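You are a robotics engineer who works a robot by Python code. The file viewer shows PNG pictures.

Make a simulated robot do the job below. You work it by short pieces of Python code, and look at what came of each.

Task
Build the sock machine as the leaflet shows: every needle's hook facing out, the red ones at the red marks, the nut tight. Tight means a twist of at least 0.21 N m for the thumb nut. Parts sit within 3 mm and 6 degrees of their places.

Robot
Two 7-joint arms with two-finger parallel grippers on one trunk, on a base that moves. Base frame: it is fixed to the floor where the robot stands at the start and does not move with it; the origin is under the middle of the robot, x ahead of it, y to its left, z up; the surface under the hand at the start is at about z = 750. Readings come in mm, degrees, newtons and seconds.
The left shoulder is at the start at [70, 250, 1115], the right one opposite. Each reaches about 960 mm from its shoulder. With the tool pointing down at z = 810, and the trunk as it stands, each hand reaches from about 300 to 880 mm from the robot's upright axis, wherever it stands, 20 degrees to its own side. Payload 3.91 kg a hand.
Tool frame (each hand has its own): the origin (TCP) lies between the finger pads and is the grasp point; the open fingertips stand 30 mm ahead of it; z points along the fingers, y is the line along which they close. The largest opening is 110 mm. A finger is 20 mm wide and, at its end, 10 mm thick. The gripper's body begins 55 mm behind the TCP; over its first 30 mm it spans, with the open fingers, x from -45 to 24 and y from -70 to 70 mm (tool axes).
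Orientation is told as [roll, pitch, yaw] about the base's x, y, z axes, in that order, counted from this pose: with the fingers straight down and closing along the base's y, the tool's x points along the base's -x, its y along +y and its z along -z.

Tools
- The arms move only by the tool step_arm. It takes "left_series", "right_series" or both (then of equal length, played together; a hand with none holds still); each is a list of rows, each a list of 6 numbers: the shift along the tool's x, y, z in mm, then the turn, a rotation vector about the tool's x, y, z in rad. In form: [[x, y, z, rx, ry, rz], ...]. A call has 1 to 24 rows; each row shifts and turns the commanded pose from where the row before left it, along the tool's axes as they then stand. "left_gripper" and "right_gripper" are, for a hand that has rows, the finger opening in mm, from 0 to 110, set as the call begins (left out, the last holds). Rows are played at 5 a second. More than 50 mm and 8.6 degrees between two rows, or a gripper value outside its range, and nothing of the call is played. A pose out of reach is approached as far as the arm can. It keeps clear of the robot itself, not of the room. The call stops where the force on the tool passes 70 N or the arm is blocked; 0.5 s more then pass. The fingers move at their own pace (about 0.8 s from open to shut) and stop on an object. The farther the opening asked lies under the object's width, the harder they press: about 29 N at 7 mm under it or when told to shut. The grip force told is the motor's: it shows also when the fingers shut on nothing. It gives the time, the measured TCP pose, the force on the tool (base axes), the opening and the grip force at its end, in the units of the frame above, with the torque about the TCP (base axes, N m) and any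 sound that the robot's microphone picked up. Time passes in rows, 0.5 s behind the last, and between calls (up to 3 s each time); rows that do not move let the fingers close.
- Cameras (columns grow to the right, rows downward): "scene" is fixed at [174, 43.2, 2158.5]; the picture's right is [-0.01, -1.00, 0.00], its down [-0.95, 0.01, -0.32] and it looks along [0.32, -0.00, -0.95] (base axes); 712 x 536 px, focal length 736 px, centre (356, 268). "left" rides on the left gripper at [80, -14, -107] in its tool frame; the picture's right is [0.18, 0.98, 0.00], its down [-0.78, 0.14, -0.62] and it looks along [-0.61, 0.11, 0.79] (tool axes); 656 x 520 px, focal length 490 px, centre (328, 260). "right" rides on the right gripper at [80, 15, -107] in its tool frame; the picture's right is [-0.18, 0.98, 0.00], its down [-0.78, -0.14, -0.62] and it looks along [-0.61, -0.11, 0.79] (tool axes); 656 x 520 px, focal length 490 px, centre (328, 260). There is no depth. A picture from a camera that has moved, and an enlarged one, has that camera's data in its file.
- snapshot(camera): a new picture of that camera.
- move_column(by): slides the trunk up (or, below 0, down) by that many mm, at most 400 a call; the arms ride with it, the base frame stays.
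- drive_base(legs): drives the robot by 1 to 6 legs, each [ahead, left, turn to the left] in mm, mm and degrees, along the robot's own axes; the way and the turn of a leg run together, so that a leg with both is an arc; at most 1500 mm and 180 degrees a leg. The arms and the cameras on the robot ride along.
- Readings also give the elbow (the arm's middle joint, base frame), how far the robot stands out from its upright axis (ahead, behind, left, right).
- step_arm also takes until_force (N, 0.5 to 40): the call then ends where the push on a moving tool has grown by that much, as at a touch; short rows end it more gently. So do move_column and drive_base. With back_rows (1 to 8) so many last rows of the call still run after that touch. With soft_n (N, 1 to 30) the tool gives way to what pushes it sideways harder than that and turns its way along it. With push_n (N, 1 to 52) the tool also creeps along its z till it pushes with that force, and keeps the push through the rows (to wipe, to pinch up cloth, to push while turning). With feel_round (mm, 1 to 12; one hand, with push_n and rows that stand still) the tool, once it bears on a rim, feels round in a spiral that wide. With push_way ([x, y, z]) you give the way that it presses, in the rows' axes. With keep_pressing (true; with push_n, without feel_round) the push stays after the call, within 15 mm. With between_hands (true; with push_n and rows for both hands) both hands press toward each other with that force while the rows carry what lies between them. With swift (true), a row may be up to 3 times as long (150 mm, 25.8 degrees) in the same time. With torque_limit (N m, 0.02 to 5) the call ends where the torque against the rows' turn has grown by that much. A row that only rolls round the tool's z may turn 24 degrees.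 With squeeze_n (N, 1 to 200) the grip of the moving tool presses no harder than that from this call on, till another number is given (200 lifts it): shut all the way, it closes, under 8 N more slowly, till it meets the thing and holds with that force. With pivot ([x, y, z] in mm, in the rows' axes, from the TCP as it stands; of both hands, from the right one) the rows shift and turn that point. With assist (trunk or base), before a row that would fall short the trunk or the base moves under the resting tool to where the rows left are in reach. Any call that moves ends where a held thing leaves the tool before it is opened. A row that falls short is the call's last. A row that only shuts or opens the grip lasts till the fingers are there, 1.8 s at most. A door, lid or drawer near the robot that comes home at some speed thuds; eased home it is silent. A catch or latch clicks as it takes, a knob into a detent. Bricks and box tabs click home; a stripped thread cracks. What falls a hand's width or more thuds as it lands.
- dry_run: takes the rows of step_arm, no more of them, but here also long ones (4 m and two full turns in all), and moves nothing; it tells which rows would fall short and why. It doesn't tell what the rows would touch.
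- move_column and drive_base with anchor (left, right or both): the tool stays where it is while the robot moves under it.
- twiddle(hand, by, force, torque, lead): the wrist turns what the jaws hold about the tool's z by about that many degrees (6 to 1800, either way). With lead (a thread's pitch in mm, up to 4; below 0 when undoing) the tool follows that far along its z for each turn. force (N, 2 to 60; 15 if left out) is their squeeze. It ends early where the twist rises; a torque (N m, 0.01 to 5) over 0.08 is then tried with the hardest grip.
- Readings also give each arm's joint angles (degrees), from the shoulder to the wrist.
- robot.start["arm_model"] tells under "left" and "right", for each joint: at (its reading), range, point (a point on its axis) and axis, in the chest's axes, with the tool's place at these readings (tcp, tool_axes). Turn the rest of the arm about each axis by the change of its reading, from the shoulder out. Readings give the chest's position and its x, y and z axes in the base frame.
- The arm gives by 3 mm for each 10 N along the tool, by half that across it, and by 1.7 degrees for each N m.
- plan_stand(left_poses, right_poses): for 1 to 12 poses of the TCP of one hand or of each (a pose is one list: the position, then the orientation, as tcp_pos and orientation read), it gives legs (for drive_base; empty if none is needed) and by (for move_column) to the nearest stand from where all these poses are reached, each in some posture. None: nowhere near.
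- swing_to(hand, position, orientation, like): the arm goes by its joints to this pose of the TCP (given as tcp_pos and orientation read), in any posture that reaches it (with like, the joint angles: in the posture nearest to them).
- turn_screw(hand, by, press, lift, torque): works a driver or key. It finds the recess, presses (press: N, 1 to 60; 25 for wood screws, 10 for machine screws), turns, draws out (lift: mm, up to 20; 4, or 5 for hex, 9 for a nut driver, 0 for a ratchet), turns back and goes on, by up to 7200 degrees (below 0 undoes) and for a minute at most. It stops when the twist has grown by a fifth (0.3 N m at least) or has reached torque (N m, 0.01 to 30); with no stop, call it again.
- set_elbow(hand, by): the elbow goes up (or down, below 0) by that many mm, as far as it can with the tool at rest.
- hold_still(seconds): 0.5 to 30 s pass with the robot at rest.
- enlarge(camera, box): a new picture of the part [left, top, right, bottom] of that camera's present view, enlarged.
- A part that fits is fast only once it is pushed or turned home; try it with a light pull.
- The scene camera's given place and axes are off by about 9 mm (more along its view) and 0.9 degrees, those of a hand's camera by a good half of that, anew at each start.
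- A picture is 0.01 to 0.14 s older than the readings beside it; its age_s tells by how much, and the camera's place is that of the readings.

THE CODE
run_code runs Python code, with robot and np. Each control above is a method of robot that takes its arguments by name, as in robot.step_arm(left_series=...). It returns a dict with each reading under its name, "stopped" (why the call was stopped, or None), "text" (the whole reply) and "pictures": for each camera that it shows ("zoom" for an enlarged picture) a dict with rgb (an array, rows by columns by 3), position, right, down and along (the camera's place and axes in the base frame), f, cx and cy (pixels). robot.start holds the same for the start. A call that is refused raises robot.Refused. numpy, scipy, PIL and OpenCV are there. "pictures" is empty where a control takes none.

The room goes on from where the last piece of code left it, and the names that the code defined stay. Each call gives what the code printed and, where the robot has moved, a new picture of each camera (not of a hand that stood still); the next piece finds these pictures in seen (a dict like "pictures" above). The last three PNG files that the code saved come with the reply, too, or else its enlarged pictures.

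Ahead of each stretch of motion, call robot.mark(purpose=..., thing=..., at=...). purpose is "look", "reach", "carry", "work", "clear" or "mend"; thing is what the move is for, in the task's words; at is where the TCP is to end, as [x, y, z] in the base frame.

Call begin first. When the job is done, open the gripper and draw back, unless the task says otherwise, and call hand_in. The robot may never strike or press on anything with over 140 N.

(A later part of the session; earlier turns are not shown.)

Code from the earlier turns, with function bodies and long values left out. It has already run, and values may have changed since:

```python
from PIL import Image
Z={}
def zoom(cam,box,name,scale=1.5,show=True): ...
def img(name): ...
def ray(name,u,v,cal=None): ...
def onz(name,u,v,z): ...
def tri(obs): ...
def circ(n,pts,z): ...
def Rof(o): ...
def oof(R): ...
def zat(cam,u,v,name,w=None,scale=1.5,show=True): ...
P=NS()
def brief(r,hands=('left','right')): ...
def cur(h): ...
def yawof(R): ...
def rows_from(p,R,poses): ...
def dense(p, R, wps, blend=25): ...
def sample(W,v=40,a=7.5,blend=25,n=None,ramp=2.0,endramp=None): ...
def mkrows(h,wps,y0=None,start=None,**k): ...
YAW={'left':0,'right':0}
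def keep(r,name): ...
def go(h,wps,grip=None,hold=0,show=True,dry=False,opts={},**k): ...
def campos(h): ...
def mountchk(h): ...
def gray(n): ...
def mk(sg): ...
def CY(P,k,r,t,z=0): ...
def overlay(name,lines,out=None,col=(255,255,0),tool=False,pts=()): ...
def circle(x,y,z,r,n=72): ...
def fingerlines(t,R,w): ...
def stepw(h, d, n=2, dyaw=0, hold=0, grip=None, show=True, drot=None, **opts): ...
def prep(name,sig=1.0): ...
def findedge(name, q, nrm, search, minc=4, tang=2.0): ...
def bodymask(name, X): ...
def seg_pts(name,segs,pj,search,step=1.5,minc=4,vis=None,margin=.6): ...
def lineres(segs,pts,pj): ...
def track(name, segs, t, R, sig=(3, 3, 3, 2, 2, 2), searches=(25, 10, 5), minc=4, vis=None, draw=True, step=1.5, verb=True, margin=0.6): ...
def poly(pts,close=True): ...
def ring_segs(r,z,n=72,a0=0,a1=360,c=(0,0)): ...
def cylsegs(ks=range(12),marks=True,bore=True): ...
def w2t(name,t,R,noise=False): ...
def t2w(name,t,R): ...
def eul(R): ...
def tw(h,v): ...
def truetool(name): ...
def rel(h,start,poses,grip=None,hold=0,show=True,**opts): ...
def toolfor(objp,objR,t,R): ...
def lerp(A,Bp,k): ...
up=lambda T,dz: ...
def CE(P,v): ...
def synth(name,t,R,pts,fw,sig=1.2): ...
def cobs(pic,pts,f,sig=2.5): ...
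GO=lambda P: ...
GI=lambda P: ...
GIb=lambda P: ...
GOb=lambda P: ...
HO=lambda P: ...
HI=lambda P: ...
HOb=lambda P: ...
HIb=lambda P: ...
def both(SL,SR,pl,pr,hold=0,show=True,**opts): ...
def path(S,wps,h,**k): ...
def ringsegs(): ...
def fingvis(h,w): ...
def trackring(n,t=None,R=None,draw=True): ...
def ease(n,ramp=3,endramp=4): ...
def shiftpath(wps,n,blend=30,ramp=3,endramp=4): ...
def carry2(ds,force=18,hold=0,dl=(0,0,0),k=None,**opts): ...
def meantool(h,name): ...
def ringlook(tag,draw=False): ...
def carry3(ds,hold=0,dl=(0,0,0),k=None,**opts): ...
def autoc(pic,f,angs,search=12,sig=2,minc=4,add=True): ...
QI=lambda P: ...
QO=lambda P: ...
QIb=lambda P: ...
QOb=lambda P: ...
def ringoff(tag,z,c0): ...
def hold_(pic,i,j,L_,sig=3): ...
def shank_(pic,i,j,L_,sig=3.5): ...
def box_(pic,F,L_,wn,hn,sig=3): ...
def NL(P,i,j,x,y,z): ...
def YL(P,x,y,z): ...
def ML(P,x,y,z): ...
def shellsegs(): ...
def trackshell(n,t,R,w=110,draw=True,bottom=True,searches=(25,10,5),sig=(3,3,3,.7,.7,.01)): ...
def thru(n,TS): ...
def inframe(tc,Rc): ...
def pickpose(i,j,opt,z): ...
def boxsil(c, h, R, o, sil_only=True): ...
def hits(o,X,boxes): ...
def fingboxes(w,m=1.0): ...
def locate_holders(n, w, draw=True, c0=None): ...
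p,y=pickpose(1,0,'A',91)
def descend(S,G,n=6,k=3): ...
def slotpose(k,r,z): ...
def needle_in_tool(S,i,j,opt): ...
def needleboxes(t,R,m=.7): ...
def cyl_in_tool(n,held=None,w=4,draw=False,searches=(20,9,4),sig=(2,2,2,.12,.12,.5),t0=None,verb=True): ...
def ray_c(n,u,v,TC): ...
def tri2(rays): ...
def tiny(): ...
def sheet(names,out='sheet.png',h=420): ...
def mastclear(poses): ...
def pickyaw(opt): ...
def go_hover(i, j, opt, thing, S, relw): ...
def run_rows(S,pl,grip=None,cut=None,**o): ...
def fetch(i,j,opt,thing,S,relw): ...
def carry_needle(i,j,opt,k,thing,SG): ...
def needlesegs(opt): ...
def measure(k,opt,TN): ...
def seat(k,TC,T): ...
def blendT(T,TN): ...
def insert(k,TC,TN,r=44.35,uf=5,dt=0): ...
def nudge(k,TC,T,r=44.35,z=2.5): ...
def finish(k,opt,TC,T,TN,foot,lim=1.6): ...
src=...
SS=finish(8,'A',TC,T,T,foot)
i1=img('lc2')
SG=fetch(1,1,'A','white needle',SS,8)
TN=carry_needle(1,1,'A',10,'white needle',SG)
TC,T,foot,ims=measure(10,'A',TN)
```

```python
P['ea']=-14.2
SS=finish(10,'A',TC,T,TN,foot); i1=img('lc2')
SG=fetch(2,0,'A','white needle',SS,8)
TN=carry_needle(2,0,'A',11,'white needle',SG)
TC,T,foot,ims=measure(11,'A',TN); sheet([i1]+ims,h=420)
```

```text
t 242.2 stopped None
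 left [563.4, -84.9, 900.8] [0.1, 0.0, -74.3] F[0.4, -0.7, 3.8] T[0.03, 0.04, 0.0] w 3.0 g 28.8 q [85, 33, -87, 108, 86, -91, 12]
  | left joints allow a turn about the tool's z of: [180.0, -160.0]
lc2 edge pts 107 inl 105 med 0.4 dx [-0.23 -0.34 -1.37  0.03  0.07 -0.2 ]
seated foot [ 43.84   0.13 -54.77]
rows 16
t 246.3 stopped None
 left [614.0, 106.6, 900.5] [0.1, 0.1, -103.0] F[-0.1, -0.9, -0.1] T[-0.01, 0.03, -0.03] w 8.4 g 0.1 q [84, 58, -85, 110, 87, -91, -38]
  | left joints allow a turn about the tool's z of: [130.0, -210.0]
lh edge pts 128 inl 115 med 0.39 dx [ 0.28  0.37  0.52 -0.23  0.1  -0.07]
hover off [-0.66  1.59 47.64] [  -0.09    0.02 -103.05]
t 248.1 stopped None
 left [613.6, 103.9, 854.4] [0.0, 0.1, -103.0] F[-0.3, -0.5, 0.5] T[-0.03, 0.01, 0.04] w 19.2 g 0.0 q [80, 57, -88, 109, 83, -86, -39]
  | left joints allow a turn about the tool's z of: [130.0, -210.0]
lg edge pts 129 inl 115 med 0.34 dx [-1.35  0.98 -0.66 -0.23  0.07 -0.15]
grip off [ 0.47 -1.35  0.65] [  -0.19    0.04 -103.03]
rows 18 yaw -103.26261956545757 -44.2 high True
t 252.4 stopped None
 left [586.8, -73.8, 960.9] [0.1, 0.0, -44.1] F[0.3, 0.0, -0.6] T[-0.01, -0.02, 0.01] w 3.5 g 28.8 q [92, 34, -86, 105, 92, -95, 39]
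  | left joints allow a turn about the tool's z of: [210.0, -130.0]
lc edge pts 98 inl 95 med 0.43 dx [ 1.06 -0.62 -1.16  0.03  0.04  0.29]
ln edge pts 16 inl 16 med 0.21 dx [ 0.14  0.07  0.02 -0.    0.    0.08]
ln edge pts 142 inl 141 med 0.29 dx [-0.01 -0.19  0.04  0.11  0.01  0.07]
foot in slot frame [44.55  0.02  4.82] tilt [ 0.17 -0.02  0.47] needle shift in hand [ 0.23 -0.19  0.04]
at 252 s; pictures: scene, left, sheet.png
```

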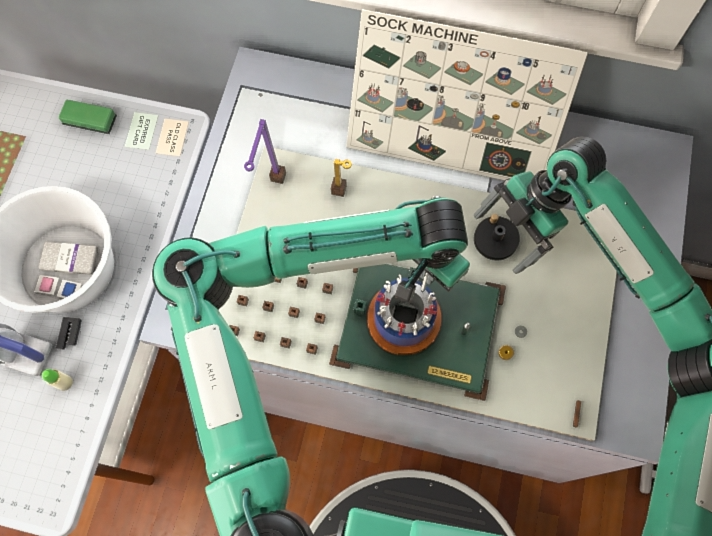

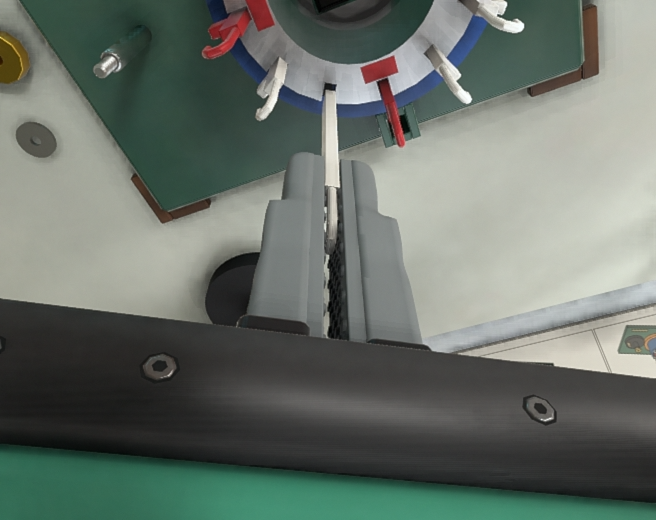

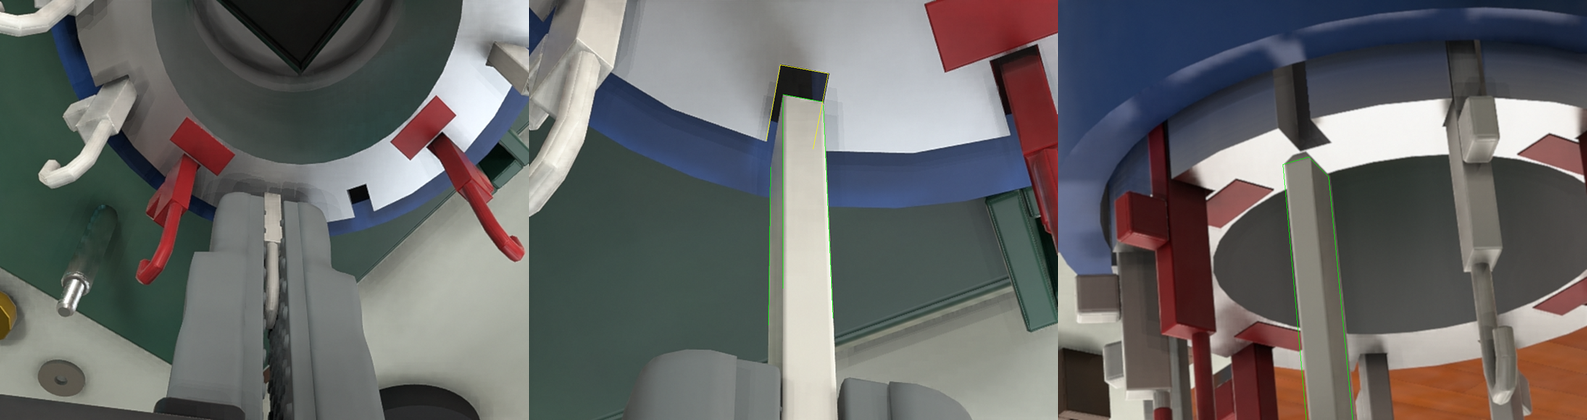

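```python
SS=finish(11,'A',TC,T,T,foot)
sheet(['r17wheel','r17wash'],h=600); sheet(['l15nut','l15post'],'sheet2.png',h=600)
```

```text
t 256.4 stopped None
 left [586.1, -74.3, 902.8] [0.2, 0.0, -44.6] F[-0.8, -0.7, 3.1] T[-0.03, 0.07, -0.02] w 3.5 g 29.3 q [86, 34, -88, 105, 87, -91, 38]
  | left joints allow a turn about the tool's z of: [210.0, -130.0]
lc2 edge pts 114 inl 110 med 0.49 dx [ 0.64 -0.95 -0.23  0.06  0.05  0.27]
seated foot [ 43.6    0.1  -54.42]
at 256 s; pictures: scene, left, sheet.png, sheet2.png
```

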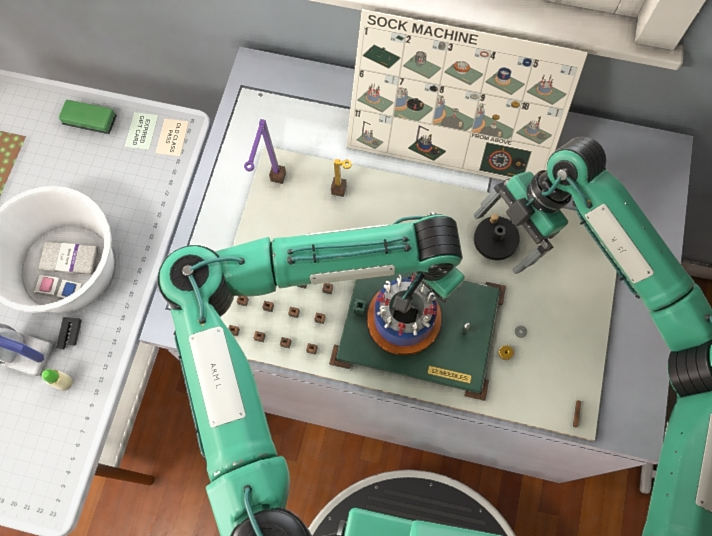

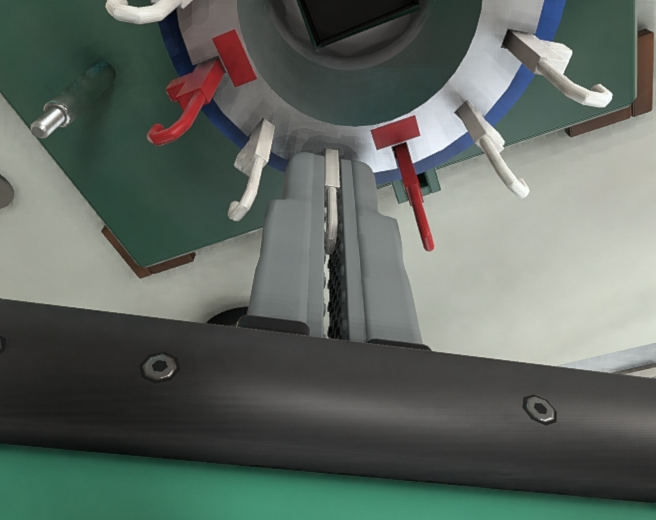

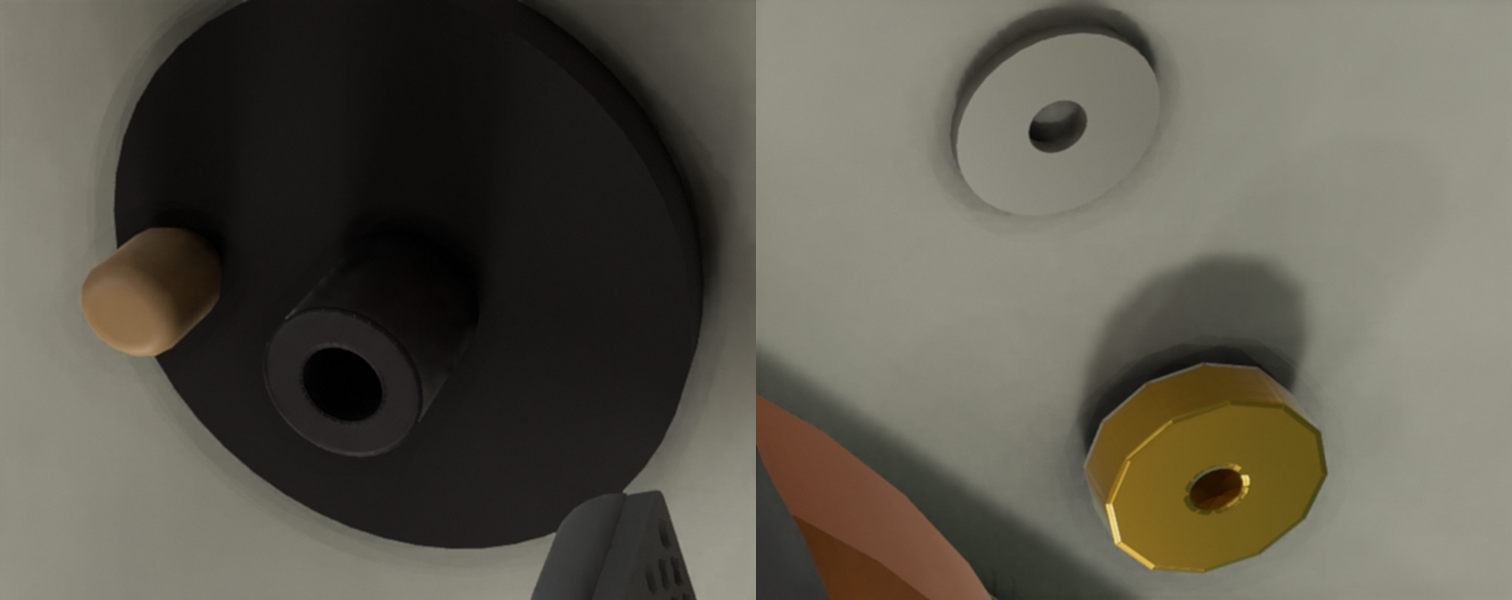

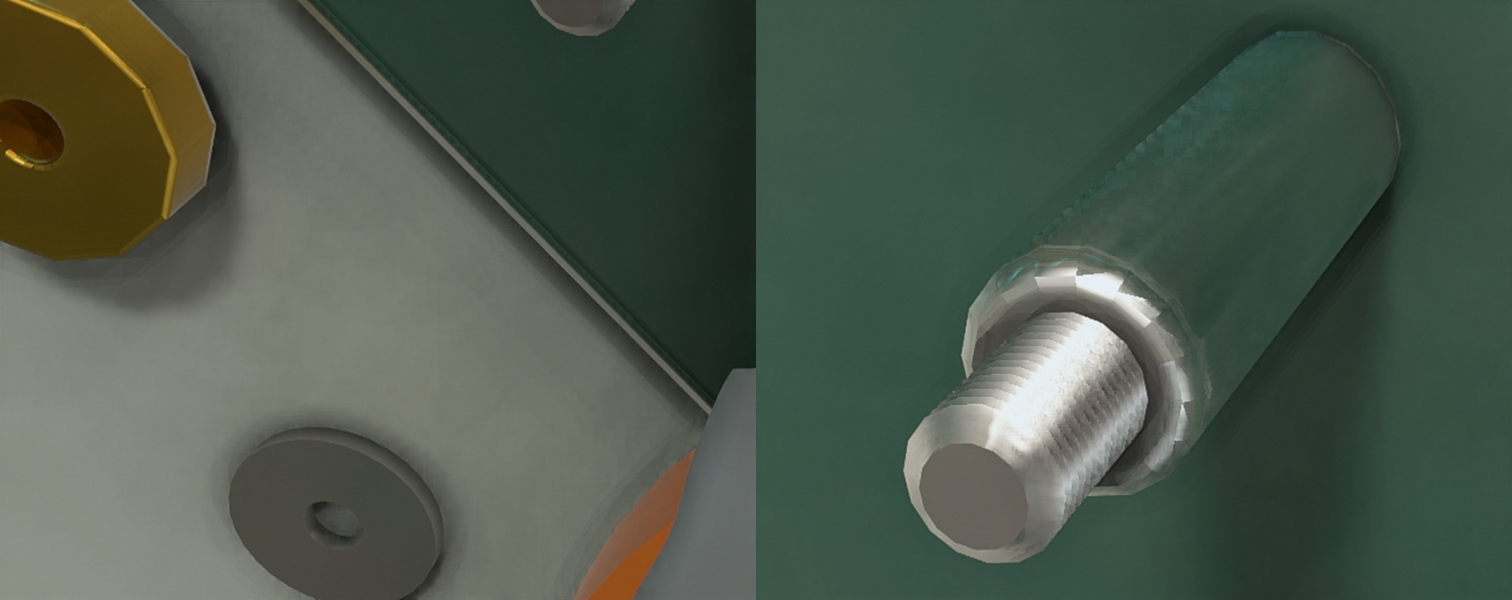

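```python
k_=780/600
def sp(u,v,second=False): return ((u-756*second)*k_,v*k_)
kn,e=tri([('swheel',505,108),('r17wheel',*sp(128,310))]); hb,e2=tri([('swheel',583,313),('r17wheel',*sp(343,382))]); print(kn,e,hb,e2,np.degrees(np.arctan2(*(kn-hb)[1::-1])),np.linalg.norm((kn-hb)[:2]))
print('bore',circ('swheel',[(537,312),(629,314),(583,270),(583,355)],812.3),circ('r17wheel',[sp(302,378),sp(384,388),sp(340,343),sp(346,423)],812.3))
w,e=tri([('spost',964,359),('r17wash',*sp(1058,125,1)),('l15nut',*sp(334,525)),('r7post',390,695)]); n_,e2=tri([('spost',791,606),('r17wash',*sp(1217,489,1)),('r2',241,164)]); print(w,e,n_,e2)
print('washer',circ('spost',[(890,357),(1040,361),(964,288),(964,430)],w[2]),'hole',circ('spost',[(943,359),(986,359),(964,339),(964,380)],w[2]))
print('washer thickness',[tri2([ray('l15nut',*sp(u,v)),(onz('l15nut',*sp(u2,v2),w[2]),np.array([0,0,1.]))])[0][2]-w[2] for u,v,u2,v2 in[(375,437,368,449)]])
NV=[(785,522),(828,531),(862,563),(878,606),(866,650),(834,681),(790,693),(748,684),(716,653),(702,610),(713,566),(744,534)]
Q=np.array([onz('spost',u,v,n_[2]) for u,v in NV]); c=Q.mean(0); print('nut',c,np.linalg.norm(Q-c,axis=1),(np.degrees(np.arctan2(Q[:,1]-c[1],Q[:,0]-c[0]))+15)%30-15,'hole',circ('spost',[(769,606),(813,606),(791,585),(791,628)],n_[2]))
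print('nut height',tri2([ray('l15nut',*sp(216,127)),(onz('l15nut',*sp(176,158),n_[2]),np.array([0,0,1.]))])[0][2]-n_[2])
print('tip',circ('l15post',[sp(920,488,1),sp(1028,505,1),sp(965,443,1),sp(985,549,1)],P.pz+P.ph),'thread',circ('l15post',[sp(903,470,1),sp(1000,563,1),sp(940,548,1),sp(915,430,1)],P.pz+P.ph-1.3))
tiny()
```

```text
[ 755.62 -222.22  800.47] [0.08, 0.08] [ 722.2  -228.27  811.83] [0.07, 0.07] 10.25733938962937 33.9613776580661
bore (array([ 722.01, -228.19]), np.float64(5.878334665884817), np.float64(0.004094980045679364)) (array([ 722.11, -228.24]), np.float64(5.847937611840444), np.float64(0.15984089963752457))
[ 530.54 -264.98  764.99] [0.09, 0.05, 0.14, 0.19] [ 487.   -231.92  775.94] [0.29, 0.06, 0.27]
washer (array([ 530.63, -265.22]), np.float64(12.0305434034719), np.float64(0.12322152617716539)) hole (array([ 530.52, -265.13]), np.float64(3.4645912435625634), np.float64(0.026005205483725397))
washer thickness [np.float64(-2.5926291144635343)]
nut [ 486.95 -231.77  775.94] [13.99 14.37 14.18 14.25 13.7  13.53 13.88 14.39 14.16 13.88 13.51 13.61] [-1.22  0.48  0.87  1.05 -0.19 -1.72 -2.96 -0.49  1.41  1.61 -0.16 -2.  ] hole (array([ 487.14, -232.14]), np.float64(3.5096465914382478), np.float64(0.0014401528119385733))
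nut height -8.6775850808624
tip (array([ 523.9 , -151.78]), np.float64(1.9564315217176822), np.float64(0.006549004278764991)) thread (array([ 523.78, -152.1 ]), np.float64(2.798978579167395), np.float64(0.06725760933819591))
at 256 s; pictures: x.png
```

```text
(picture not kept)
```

```python
import inspect
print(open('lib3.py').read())
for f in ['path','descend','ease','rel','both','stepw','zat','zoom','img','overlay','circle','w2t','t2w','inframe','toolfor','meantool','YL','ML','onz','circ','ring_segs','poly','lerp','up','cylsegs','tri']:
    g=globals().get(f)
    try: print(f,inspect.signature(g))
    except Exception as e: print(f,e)
print({k:round(v,2) for k,v in P.items()})
print([k for k in Z.keys()][:80])
zoom('scene',[150,100,560,410],'s_now') if False else None
```

```text
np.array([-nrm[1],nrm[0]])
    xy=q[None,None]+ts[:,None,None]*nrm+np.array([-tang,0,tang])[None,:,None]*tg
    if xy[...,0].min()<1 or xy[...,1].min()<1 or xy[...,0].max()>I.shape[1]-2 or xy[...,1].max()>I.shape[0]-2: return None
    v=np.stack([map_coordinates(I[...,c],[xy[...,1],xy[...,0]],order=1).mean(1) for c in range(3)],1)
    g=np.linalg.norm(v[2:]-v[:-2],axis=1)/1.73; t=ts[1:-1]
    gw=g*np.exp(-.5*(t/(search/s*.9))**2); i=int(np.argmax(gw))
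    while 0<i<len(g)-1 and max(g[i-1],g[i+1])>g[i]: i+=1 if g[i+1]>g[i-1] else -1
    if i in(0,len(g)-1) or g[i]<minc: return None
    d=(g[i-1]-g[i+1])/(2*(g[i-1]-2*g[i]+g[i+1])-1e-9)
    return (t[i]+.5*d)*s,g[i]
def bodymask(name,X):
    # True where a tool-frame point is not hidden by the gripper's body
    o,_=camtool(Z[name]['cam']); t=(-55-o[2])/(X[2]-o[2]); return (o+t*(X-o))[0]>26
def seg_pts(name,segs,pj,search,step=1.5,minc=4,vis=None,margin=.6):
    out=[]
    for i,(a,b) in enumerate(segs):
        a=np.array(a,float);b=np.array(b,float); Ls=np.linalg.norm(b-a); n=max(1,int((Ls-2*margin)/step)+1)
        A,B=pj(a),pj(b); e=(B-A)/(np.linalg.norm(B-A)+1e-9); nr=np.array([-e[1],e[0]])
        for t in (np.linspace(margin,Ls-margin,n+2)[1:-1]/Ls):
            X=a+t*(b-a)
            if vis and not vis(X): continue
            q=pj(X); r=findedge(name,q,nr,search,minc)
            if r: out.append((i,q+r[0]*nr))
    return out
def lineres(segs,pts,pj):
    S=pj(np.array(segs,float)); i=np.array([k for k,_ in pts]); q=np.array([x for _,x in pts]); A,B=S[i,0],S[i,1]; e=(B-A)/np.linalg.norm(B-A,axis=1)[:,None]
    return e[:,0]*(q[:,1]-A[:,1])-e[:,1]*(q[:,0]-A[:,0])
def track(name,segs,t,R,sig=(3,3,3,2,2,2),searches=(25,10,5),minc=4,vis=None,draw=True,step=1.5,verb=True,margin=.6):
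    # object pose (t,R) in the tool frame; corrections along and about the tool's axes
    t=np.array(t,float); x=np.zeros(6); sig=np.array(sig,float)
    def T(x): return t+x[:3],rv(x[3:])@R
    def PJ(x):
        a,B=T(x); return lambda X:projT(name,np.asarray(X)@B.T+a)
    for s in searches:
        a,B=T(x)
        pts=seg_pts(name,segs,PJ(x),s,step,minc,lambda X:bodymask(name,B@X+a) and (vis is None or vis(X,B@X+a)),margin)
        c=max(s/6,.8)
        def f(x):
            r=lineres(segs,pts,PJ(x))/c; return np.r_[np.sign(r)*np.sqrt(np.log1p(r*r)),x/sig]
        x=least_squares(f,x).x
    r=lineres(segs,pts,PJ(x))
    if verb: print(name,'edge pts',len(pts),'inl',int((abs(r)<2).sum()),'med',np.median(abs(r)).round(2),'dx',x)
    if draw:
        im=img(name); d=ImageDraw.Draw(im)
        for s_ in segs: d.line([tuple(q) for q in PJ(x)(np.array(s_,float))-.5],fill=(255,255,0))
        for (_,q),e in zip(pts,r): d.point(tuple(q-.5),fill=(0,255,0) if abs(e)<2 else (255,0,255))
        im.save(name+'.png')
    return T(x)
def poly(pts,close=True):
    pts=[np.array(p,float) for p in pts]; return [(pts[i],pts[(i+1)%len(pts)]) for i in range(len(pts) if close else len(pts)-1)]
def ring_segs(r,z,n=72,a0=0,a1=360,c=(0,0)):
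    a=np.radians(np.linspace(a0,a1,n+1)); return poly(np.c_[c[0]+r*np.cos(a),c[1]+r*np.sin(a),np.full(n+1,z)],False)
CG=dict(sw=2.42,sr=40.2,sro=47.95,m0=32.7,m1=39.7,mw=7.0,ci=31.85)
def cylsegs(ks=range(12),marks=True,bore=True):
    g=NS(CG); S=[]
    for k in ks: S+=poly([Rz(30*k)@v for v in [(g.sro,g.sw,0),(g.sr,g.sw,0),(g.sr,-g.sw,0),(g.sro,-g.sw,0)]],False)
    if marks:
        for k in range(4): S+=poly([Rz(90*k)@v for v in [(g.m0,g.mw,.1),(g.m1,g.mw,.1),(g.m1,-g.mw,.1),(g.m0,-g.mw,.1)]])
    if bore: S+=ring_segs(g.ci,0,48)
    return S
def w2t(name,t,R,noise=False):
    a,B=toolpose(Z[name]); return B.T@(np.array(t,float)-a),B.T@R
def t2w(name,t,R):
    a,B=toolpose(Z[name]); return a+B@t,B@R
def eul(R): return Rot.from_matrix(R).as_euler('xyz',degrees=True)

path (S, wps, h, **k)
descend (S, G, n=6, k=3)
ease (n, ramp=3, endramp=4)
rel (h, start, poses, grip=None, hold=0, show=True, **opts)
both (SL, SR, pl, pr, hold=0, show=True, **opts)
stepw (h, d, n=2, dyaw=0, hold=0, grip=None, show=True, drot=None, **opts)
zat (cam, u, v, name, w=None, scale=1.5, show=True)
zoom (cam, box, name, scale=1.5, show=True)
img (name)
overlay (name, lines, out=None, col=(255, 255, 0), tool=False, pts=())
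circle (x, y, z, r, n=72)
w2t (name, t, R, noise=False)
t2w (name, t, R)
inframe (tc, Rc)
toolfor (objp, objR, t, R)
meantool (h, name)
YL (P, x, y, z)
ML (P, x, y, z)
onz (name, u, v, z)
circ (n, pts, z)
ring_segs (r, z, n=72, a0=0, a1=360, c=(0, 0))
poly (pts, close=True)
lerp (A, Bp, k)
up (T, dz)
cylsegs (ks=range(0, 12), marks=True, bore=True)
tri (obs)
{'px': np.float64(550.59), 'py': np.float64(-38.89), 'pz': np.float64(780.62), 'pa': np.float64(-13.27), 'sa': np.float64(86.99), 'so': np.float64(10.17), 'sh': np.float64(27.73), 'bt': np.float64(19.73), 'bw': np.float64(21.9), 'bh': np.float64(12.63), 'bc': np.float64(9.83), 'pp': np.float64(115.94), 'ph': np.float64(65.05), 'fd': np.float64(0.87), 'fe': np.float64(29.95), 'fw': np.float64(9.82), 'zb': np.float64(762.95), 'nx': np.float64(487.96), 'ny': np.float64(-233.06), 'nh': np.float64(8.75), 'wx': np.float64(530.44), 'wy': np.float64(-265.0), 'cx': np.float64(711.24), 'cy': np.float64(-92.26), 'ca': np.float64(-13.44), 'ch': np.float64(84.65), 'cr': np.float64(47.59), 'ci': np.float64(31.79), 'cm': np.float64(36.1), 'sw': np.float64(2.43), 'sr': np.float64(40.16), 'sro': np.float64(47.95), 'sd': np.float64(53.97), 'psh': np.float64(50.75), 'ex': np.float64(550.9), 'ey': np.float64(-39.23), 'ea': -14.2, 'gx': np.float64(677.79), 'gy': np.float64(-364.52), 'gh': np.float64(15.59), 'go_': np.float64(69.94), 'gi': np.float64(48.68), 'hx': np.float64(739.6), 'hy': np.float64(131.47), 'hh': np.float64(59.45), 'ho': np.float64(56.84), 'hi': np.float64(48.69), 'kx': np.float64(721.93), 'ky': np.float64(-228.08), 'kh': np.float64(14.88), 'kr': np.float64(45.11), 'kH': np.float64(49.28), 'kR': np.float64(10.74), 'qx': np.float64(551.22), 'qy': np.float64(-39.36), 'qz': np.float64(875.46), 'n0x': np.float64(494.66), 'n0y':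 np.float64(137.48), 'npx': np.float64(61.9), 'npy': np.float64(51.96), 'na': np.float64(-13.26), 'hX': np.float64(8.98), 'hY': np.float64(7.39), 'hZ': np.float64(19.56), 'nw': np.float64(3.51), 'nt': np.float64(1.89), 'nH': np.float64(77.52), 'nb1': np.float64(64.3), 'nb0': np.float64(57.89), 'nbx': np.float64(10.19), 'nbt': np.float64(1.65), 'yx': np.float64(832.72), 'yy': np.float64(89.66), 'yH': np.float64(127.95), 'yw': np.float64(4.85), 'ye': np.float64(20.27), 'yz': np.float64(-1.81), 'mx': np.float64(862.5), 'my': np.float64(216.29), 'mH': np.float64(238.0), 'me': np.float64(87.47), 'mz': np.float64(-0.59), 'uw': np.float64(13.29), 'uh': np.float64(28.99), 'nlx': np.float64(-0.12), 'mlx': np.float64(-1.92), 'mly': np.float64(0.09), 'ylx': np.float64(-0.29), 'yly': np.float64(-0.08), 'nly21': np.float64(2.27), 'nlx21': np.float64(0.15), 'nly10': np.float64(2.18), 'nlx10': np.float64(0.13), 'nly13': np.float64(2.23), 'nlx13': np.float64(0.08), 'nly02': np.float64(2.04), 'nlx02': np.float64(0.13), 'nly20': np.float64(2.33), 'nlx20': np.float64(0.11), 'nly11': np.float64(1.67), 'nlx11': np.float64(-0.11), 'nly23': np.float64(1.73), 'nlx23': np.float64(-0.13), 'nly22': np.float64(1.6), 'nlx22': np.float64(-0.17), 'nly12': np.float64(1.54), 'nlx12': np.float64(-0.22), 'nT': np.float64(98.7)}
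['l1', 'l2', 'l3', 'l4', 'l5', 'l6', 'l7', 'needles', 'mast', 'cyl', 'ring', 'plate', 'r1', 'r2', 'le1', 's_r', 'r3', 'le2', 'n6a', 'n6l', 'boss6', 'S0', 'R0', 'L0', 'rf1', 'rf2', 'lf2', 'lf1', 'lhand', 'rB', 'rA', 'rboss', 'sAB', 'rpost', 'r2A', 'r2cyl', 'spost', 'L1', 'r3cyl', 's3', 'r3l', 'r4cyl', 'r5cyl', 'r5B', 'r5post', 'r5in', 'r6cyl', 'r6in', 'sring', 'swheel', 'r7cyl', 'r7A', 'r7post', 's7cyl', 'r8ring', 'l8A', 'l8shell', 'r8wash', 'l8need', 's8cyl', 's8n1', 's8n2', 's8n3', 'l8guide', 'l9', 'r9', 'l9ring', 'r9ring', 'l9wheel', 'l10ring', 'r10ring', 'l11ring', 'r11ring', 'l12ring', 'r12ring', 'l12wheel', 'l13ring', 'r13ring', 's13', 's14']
at 256 s; pictures: none, as the robot has not moved
```

```python
ims=[img(n) for n in ['l1','l2','l3','l4','l5','l6','l7']]
print([i.size for i in ims])
sheet(ims[:4],'a.png',h=460); sheet(ims[4:],'b.png',h=520)
p=robot.snapshot(camera='scene')['pictures']['scene']; Z['S30']=dict(p,s=1,cam='scene')
Image.fromarray(p['rgb']).resize((1424,1072),Image.LANCZOS).save('c.png')
```

```text
Traceback (most recent call last):
  File "code91", line 1, in <module>
    ims=[img(n) for n in ['l1','l2','l3','l4','l5','l6','l7']]
         ~~~^^^
  File "code8", line 17, in img
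    if p['s']!=1: im=im.resize((int(round(im.width*p['s'])),int(round(im.height*p['s']))),Image.LANCZOS)
       ~^^^^^
KeyError: 's'
at 256 s; pictures: none, as the robot has not moved
```

```python
p=robot.snapshot(camera='scene')['pictures']['scene']; Z['S30']=dict(p,s=1,cam='scene')
Image.fromarray(p['rgb']).resize((1424,1072),Image.LANCZOS).save('c.png')
ims=[Image.fromarray(Z[n]['rgb']) for n in ['l1','l2','l3','l4','l5','l6','l7']]
print([i.size for i in ims])
sheet(ims[:3],'a.png',h=536); sheet(ims[3:],'b.png',h=480)
```

```text
[(712, 536), (712, 536), (712, 536), (712, 536), (712, 536), (712, 536), (712, 536)]
at 256 s; pictures: c.png
```

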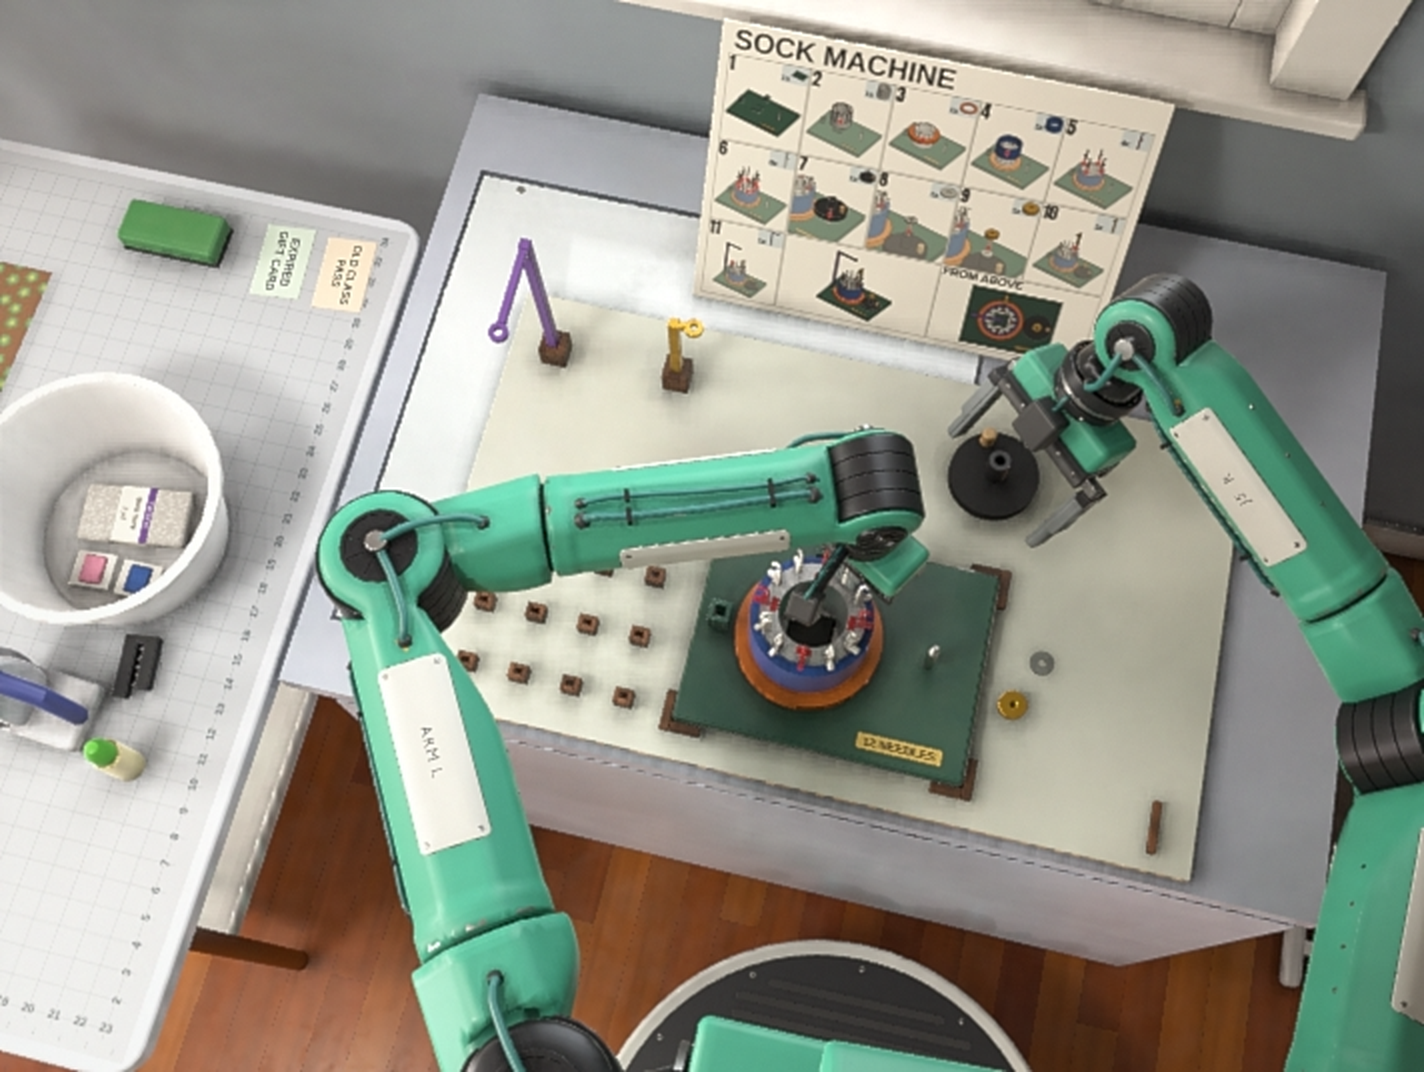

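```python
zoom('scene',[385,70,505,160],'lf7',1.6)
zoom('scene',[460,90,580,180],'lf9',1.6)
zoom('scene',[345,95,465,185],'lf11',1.6)
```

```text
at 256 s; pictures: lf7.png, lf9.png, lf11.png
```

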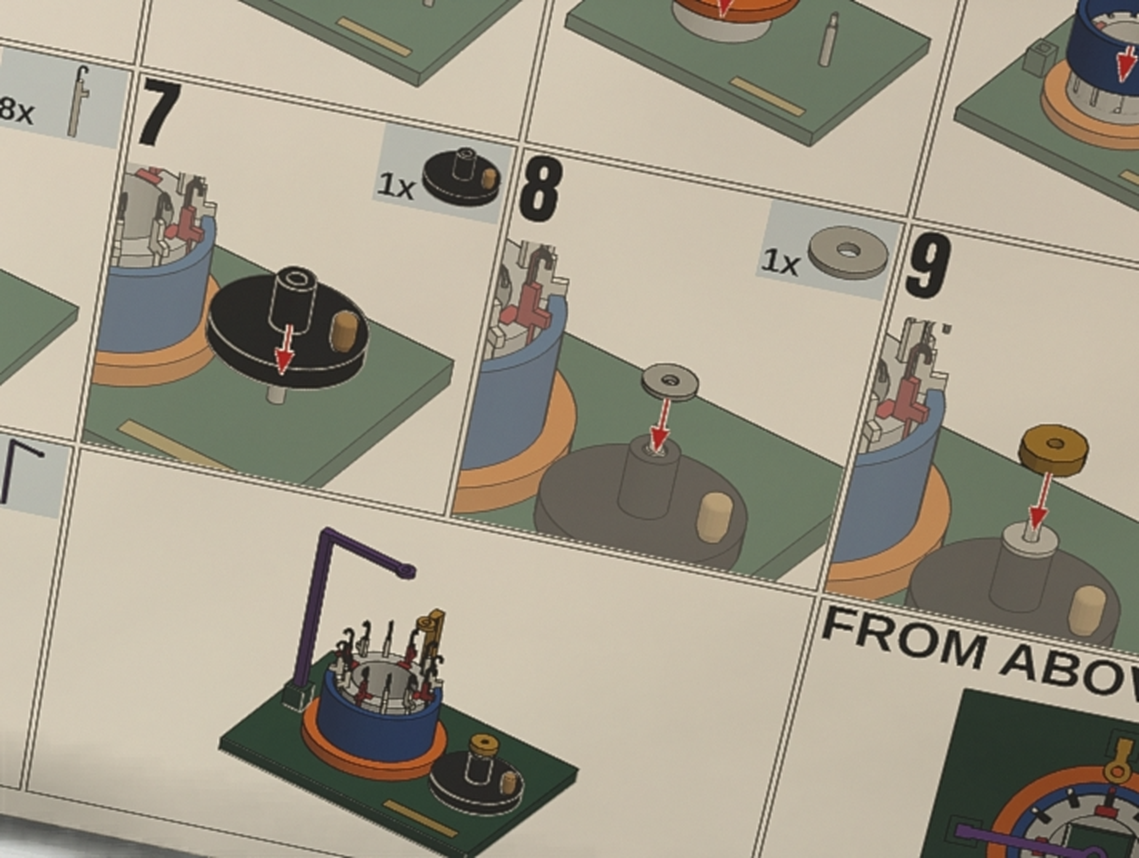

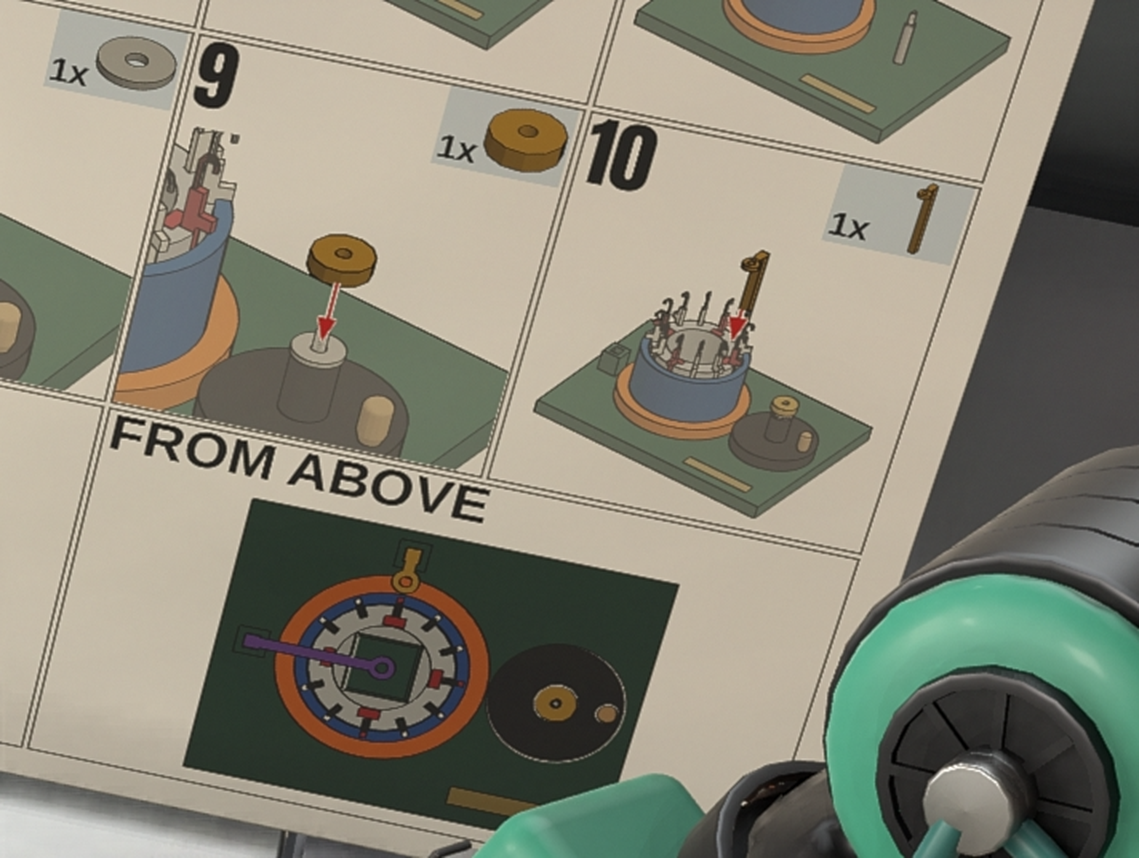

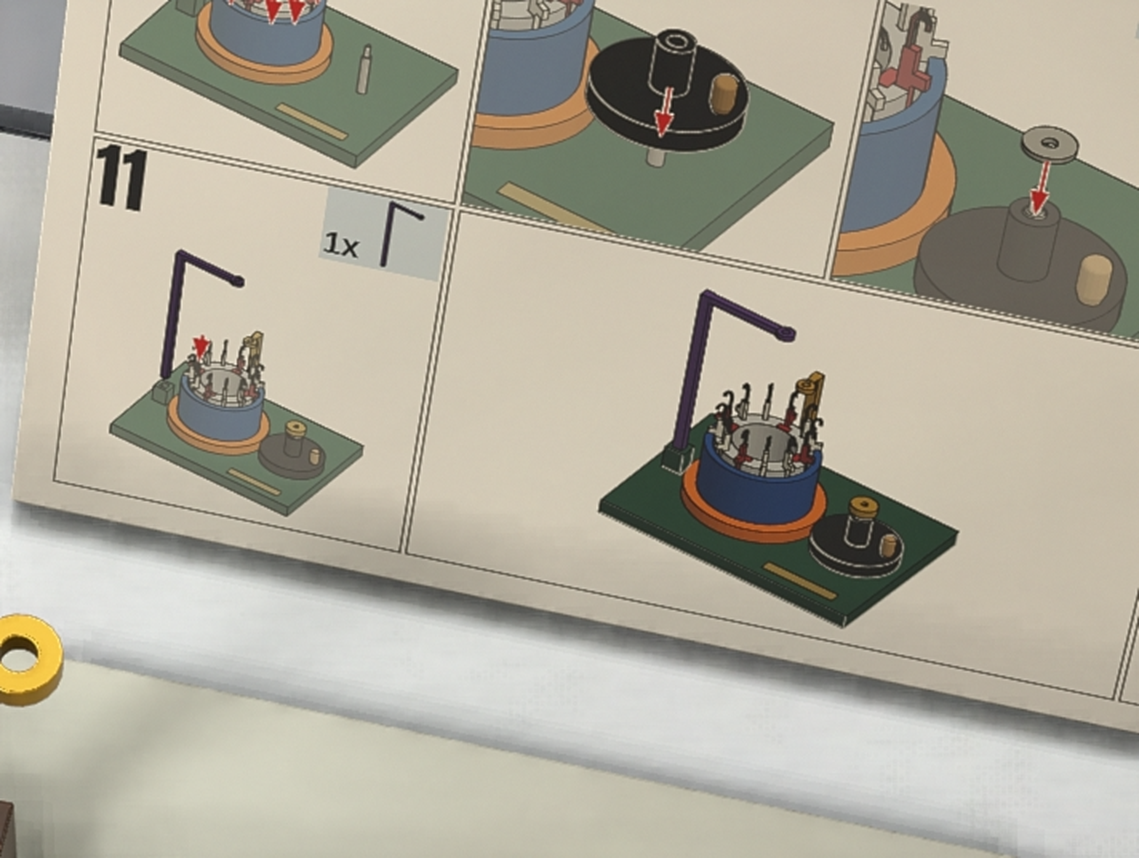

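```python
SL=(SS[0],Rof([0,0,oof(SS[1])[2]])); y0=YAW['left']
pl=[SL]+[(SL[0]+[0,0,z],SL[1]) for z in(4,14,30,46)]
hvG=np.array([P.yx,P.yy,948.])
d=(hvG-SL[0])*[1,1,0]
pl+=path(pl[-1],[(SL[0]+[0,0,70],y0+3),(SL[0]+d*.45+[0,0,70],y0+55),(hvG+[0,0,12],76.7),(hvG,76.7)],'left',v=34,a=8.4,blend=[12,40,12],ramp=1.2,endramp=3)
print(len(pl),'mast clear',mastclear(pl[:-1]))
SR=meantool('right','r30') if False else cur('right')
hvW=np.array([P.kx+.1,P.ky-.1,864.])
pr=path(SR,[(hvW+[0,0,40],-156,(0,-2)),(hvW,-150)],'right',n=len(pl),v=14,a=5,blend=30,ramp=3,endramp=6)
rl=rows_from(*SL,pl); rr=rows_from(*SR,pr)
print(np.abs(np.array(rl)).max(0),np.abs(np.array(rr)).max(0))
for a,b in zip(pl,pr): print(a[0].round(),oof(a[1]).round(),b[0].round(),oof(b[1]).round())
if len(pl)<=24: print(robot.dry_run(left_series=rl,right_series=rr)['text'])
tiny()
```

```text
22 mast clear 72.69780774395414
[20.09 19.27 20.71  0.    0.    0.14] [ 5.28  2.62 10.13  0.04  0.03  0.09]
[586. -73. 903.] [  0.   0. -44.] [ 655. -210.  960.] [ -0. -29. 123.]
[586. -73. 907.] [  0.   0. -44.] [ 658. -211.  958.] [ -0. -28. 126.]
[586. -73. 917.] [  0.   0. -44.] [ 662. -212.  955.] [ -0. -26. 131.]
[586. -73. 933.] [  0.   0. -44.] [ 666. -213.  951.] [ -0. -25. 136.]
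[586. -73. 949.] [  0.   0. -44.] [ 670. -214.  948.] [ -0. -23. 141.]
[588. -72. 969.] [  0.   0. -41.] [ 674. -216.  944.] [ -0. -21. 146.]
[605. -61. 973.] [  0.   0. -33.] [ 679. -217.  940.] [ -0. -20. 151.]
[622. -49. 973.] [  0.   0. -25.] [ 683. -218.  937.] [ -0. -18. 157.]
[640. -38. 973.] [  0.   0. -16.] [ 687. -219.  933.] [ -0. -16. 162.]
[657. -26. 973.] [ 0.  0. -8.] [ 692. -220.  930.] [ -0. -14. 167.]
[675. -15. 972.] [0. 0. 0.] [ 696. -221.  926.] [ -0. -13. 172.]
[692.  -3. 972.] [0. 0. 8.] [ 700. -222.  922.] [ -0. -11. 177.]
[709.   8. 971.] [ 0.  0. 16.] [ 704. -223.  919.] [  -0.   -9. -177.]
[726.  19. 970.] [ 0.  0. 25.] [ 709. -225.  914.] [  -0.   -7. -172.]
[743.  30. 968.] [ 0.  0. 33.] [ 713. -226.  909.] [  -0.   -6. -167.]
[759.  41. 967.] [ 0.  0. 41.] [ 717. -227.  903.] [  -0.   -4. -162.]
[776.  52. 965.] [ 0.  0. 49.] [ 720. -228.  896.] [  -0.   -2. -157.]
[793.  63. 964.] [ 0.  0. 57.] [ 722. -228.  885.] [  -0.   -1. -153.]
[810.  74. 962.] [ 0.  0. 65.] [ 722. -228.  876.] [  -0.   -1. -152.]
[824.  84. 961.] [ 0.  0. 73.] [ 722. -228.  870.] [   0.   -0. -151.]
[833.  90. 955.] [ 0.  0. 77.] [ 722. -228.  866.] [   0.   -0. -150.]
[833.  90. 948.] [ 0.  0. 77.] [ 722. -228.  864.] [   0.    0. -150.]
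every row is in reach
at 256 s; pictures: scene, x.png
```

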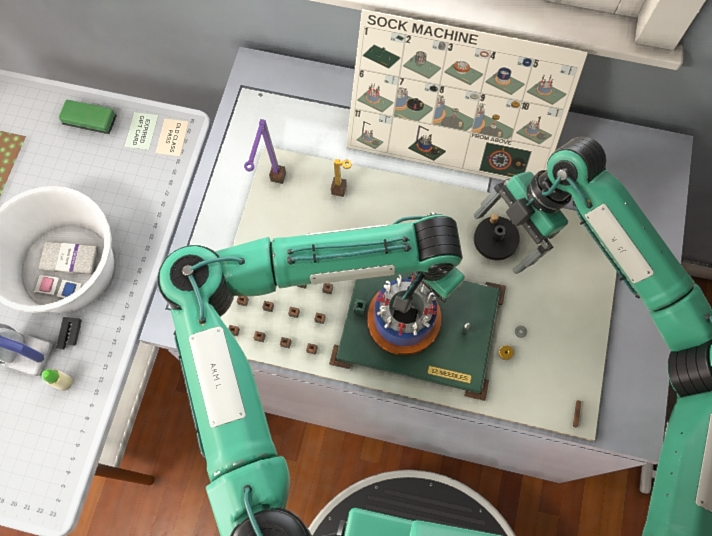

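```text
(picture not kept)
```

```python
a=onz('S30',348,147,752); b=onz('S30',530,181,752); print('leaflet foot',a,b)
e=(b-a)[:2]/np.linalg.norm((b-a)[:2]); n=np.array([-e[1],e[0]])
print('guide to leaflet',np.dot(a[:2]-hvG[:2],n),'wheel to leaflet',np.dot(a[:2]-hvW[:2],n))
assert abs(np.dot(a[:2]-hvG[:2],n))>95
robot.mark(purpose='reach',thing='wheel (right hand); left hand lets go of the white needle and goes over the yarn guide',at=[722,-228,822])
r=both(SL,SR,pl,pr,left_gripper=8,right_gripper=44)
YAW['left']=76.7; YAW['right']=-150
zat('right',328,200,'r31',460,1.8)
zat('left',328,170,'l31',360,1.6)
```

```text
leaflet foot [938.37  71.79 752.  ] [ 857.27 -309.33  752.  ]
guide to leaflet 107.05260417577055 wheel to leaflet 149.167440425598
t 261.9 stopped None
 left [834.4, 89.4, 947.8] [0.2, 0.0, 76.3] F[-0.3, 0.1, -0.1] T[0.0, -0.01, 0.02] w 8.4 g 0.1 q [91, 34, -87, 57, 88, -93, 112]
 right [723.6, -226.0, 864.9] [-0.3, 0.0, -150.1] F[-0.3, -0.1, -0.5] T[-0.02, 0.0, -0.03] w 44.2 g 0.1 q [83, 7, -85, 58, -99, 90, 8]
  | left joints allow a turn about the tool's z of: [280.0, -60.0]
  | right joints allow a turn about the tool's z of: [160.0, -180.0]
at 262 s; pictures: scene, right, left, r31.png, l31.png
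```

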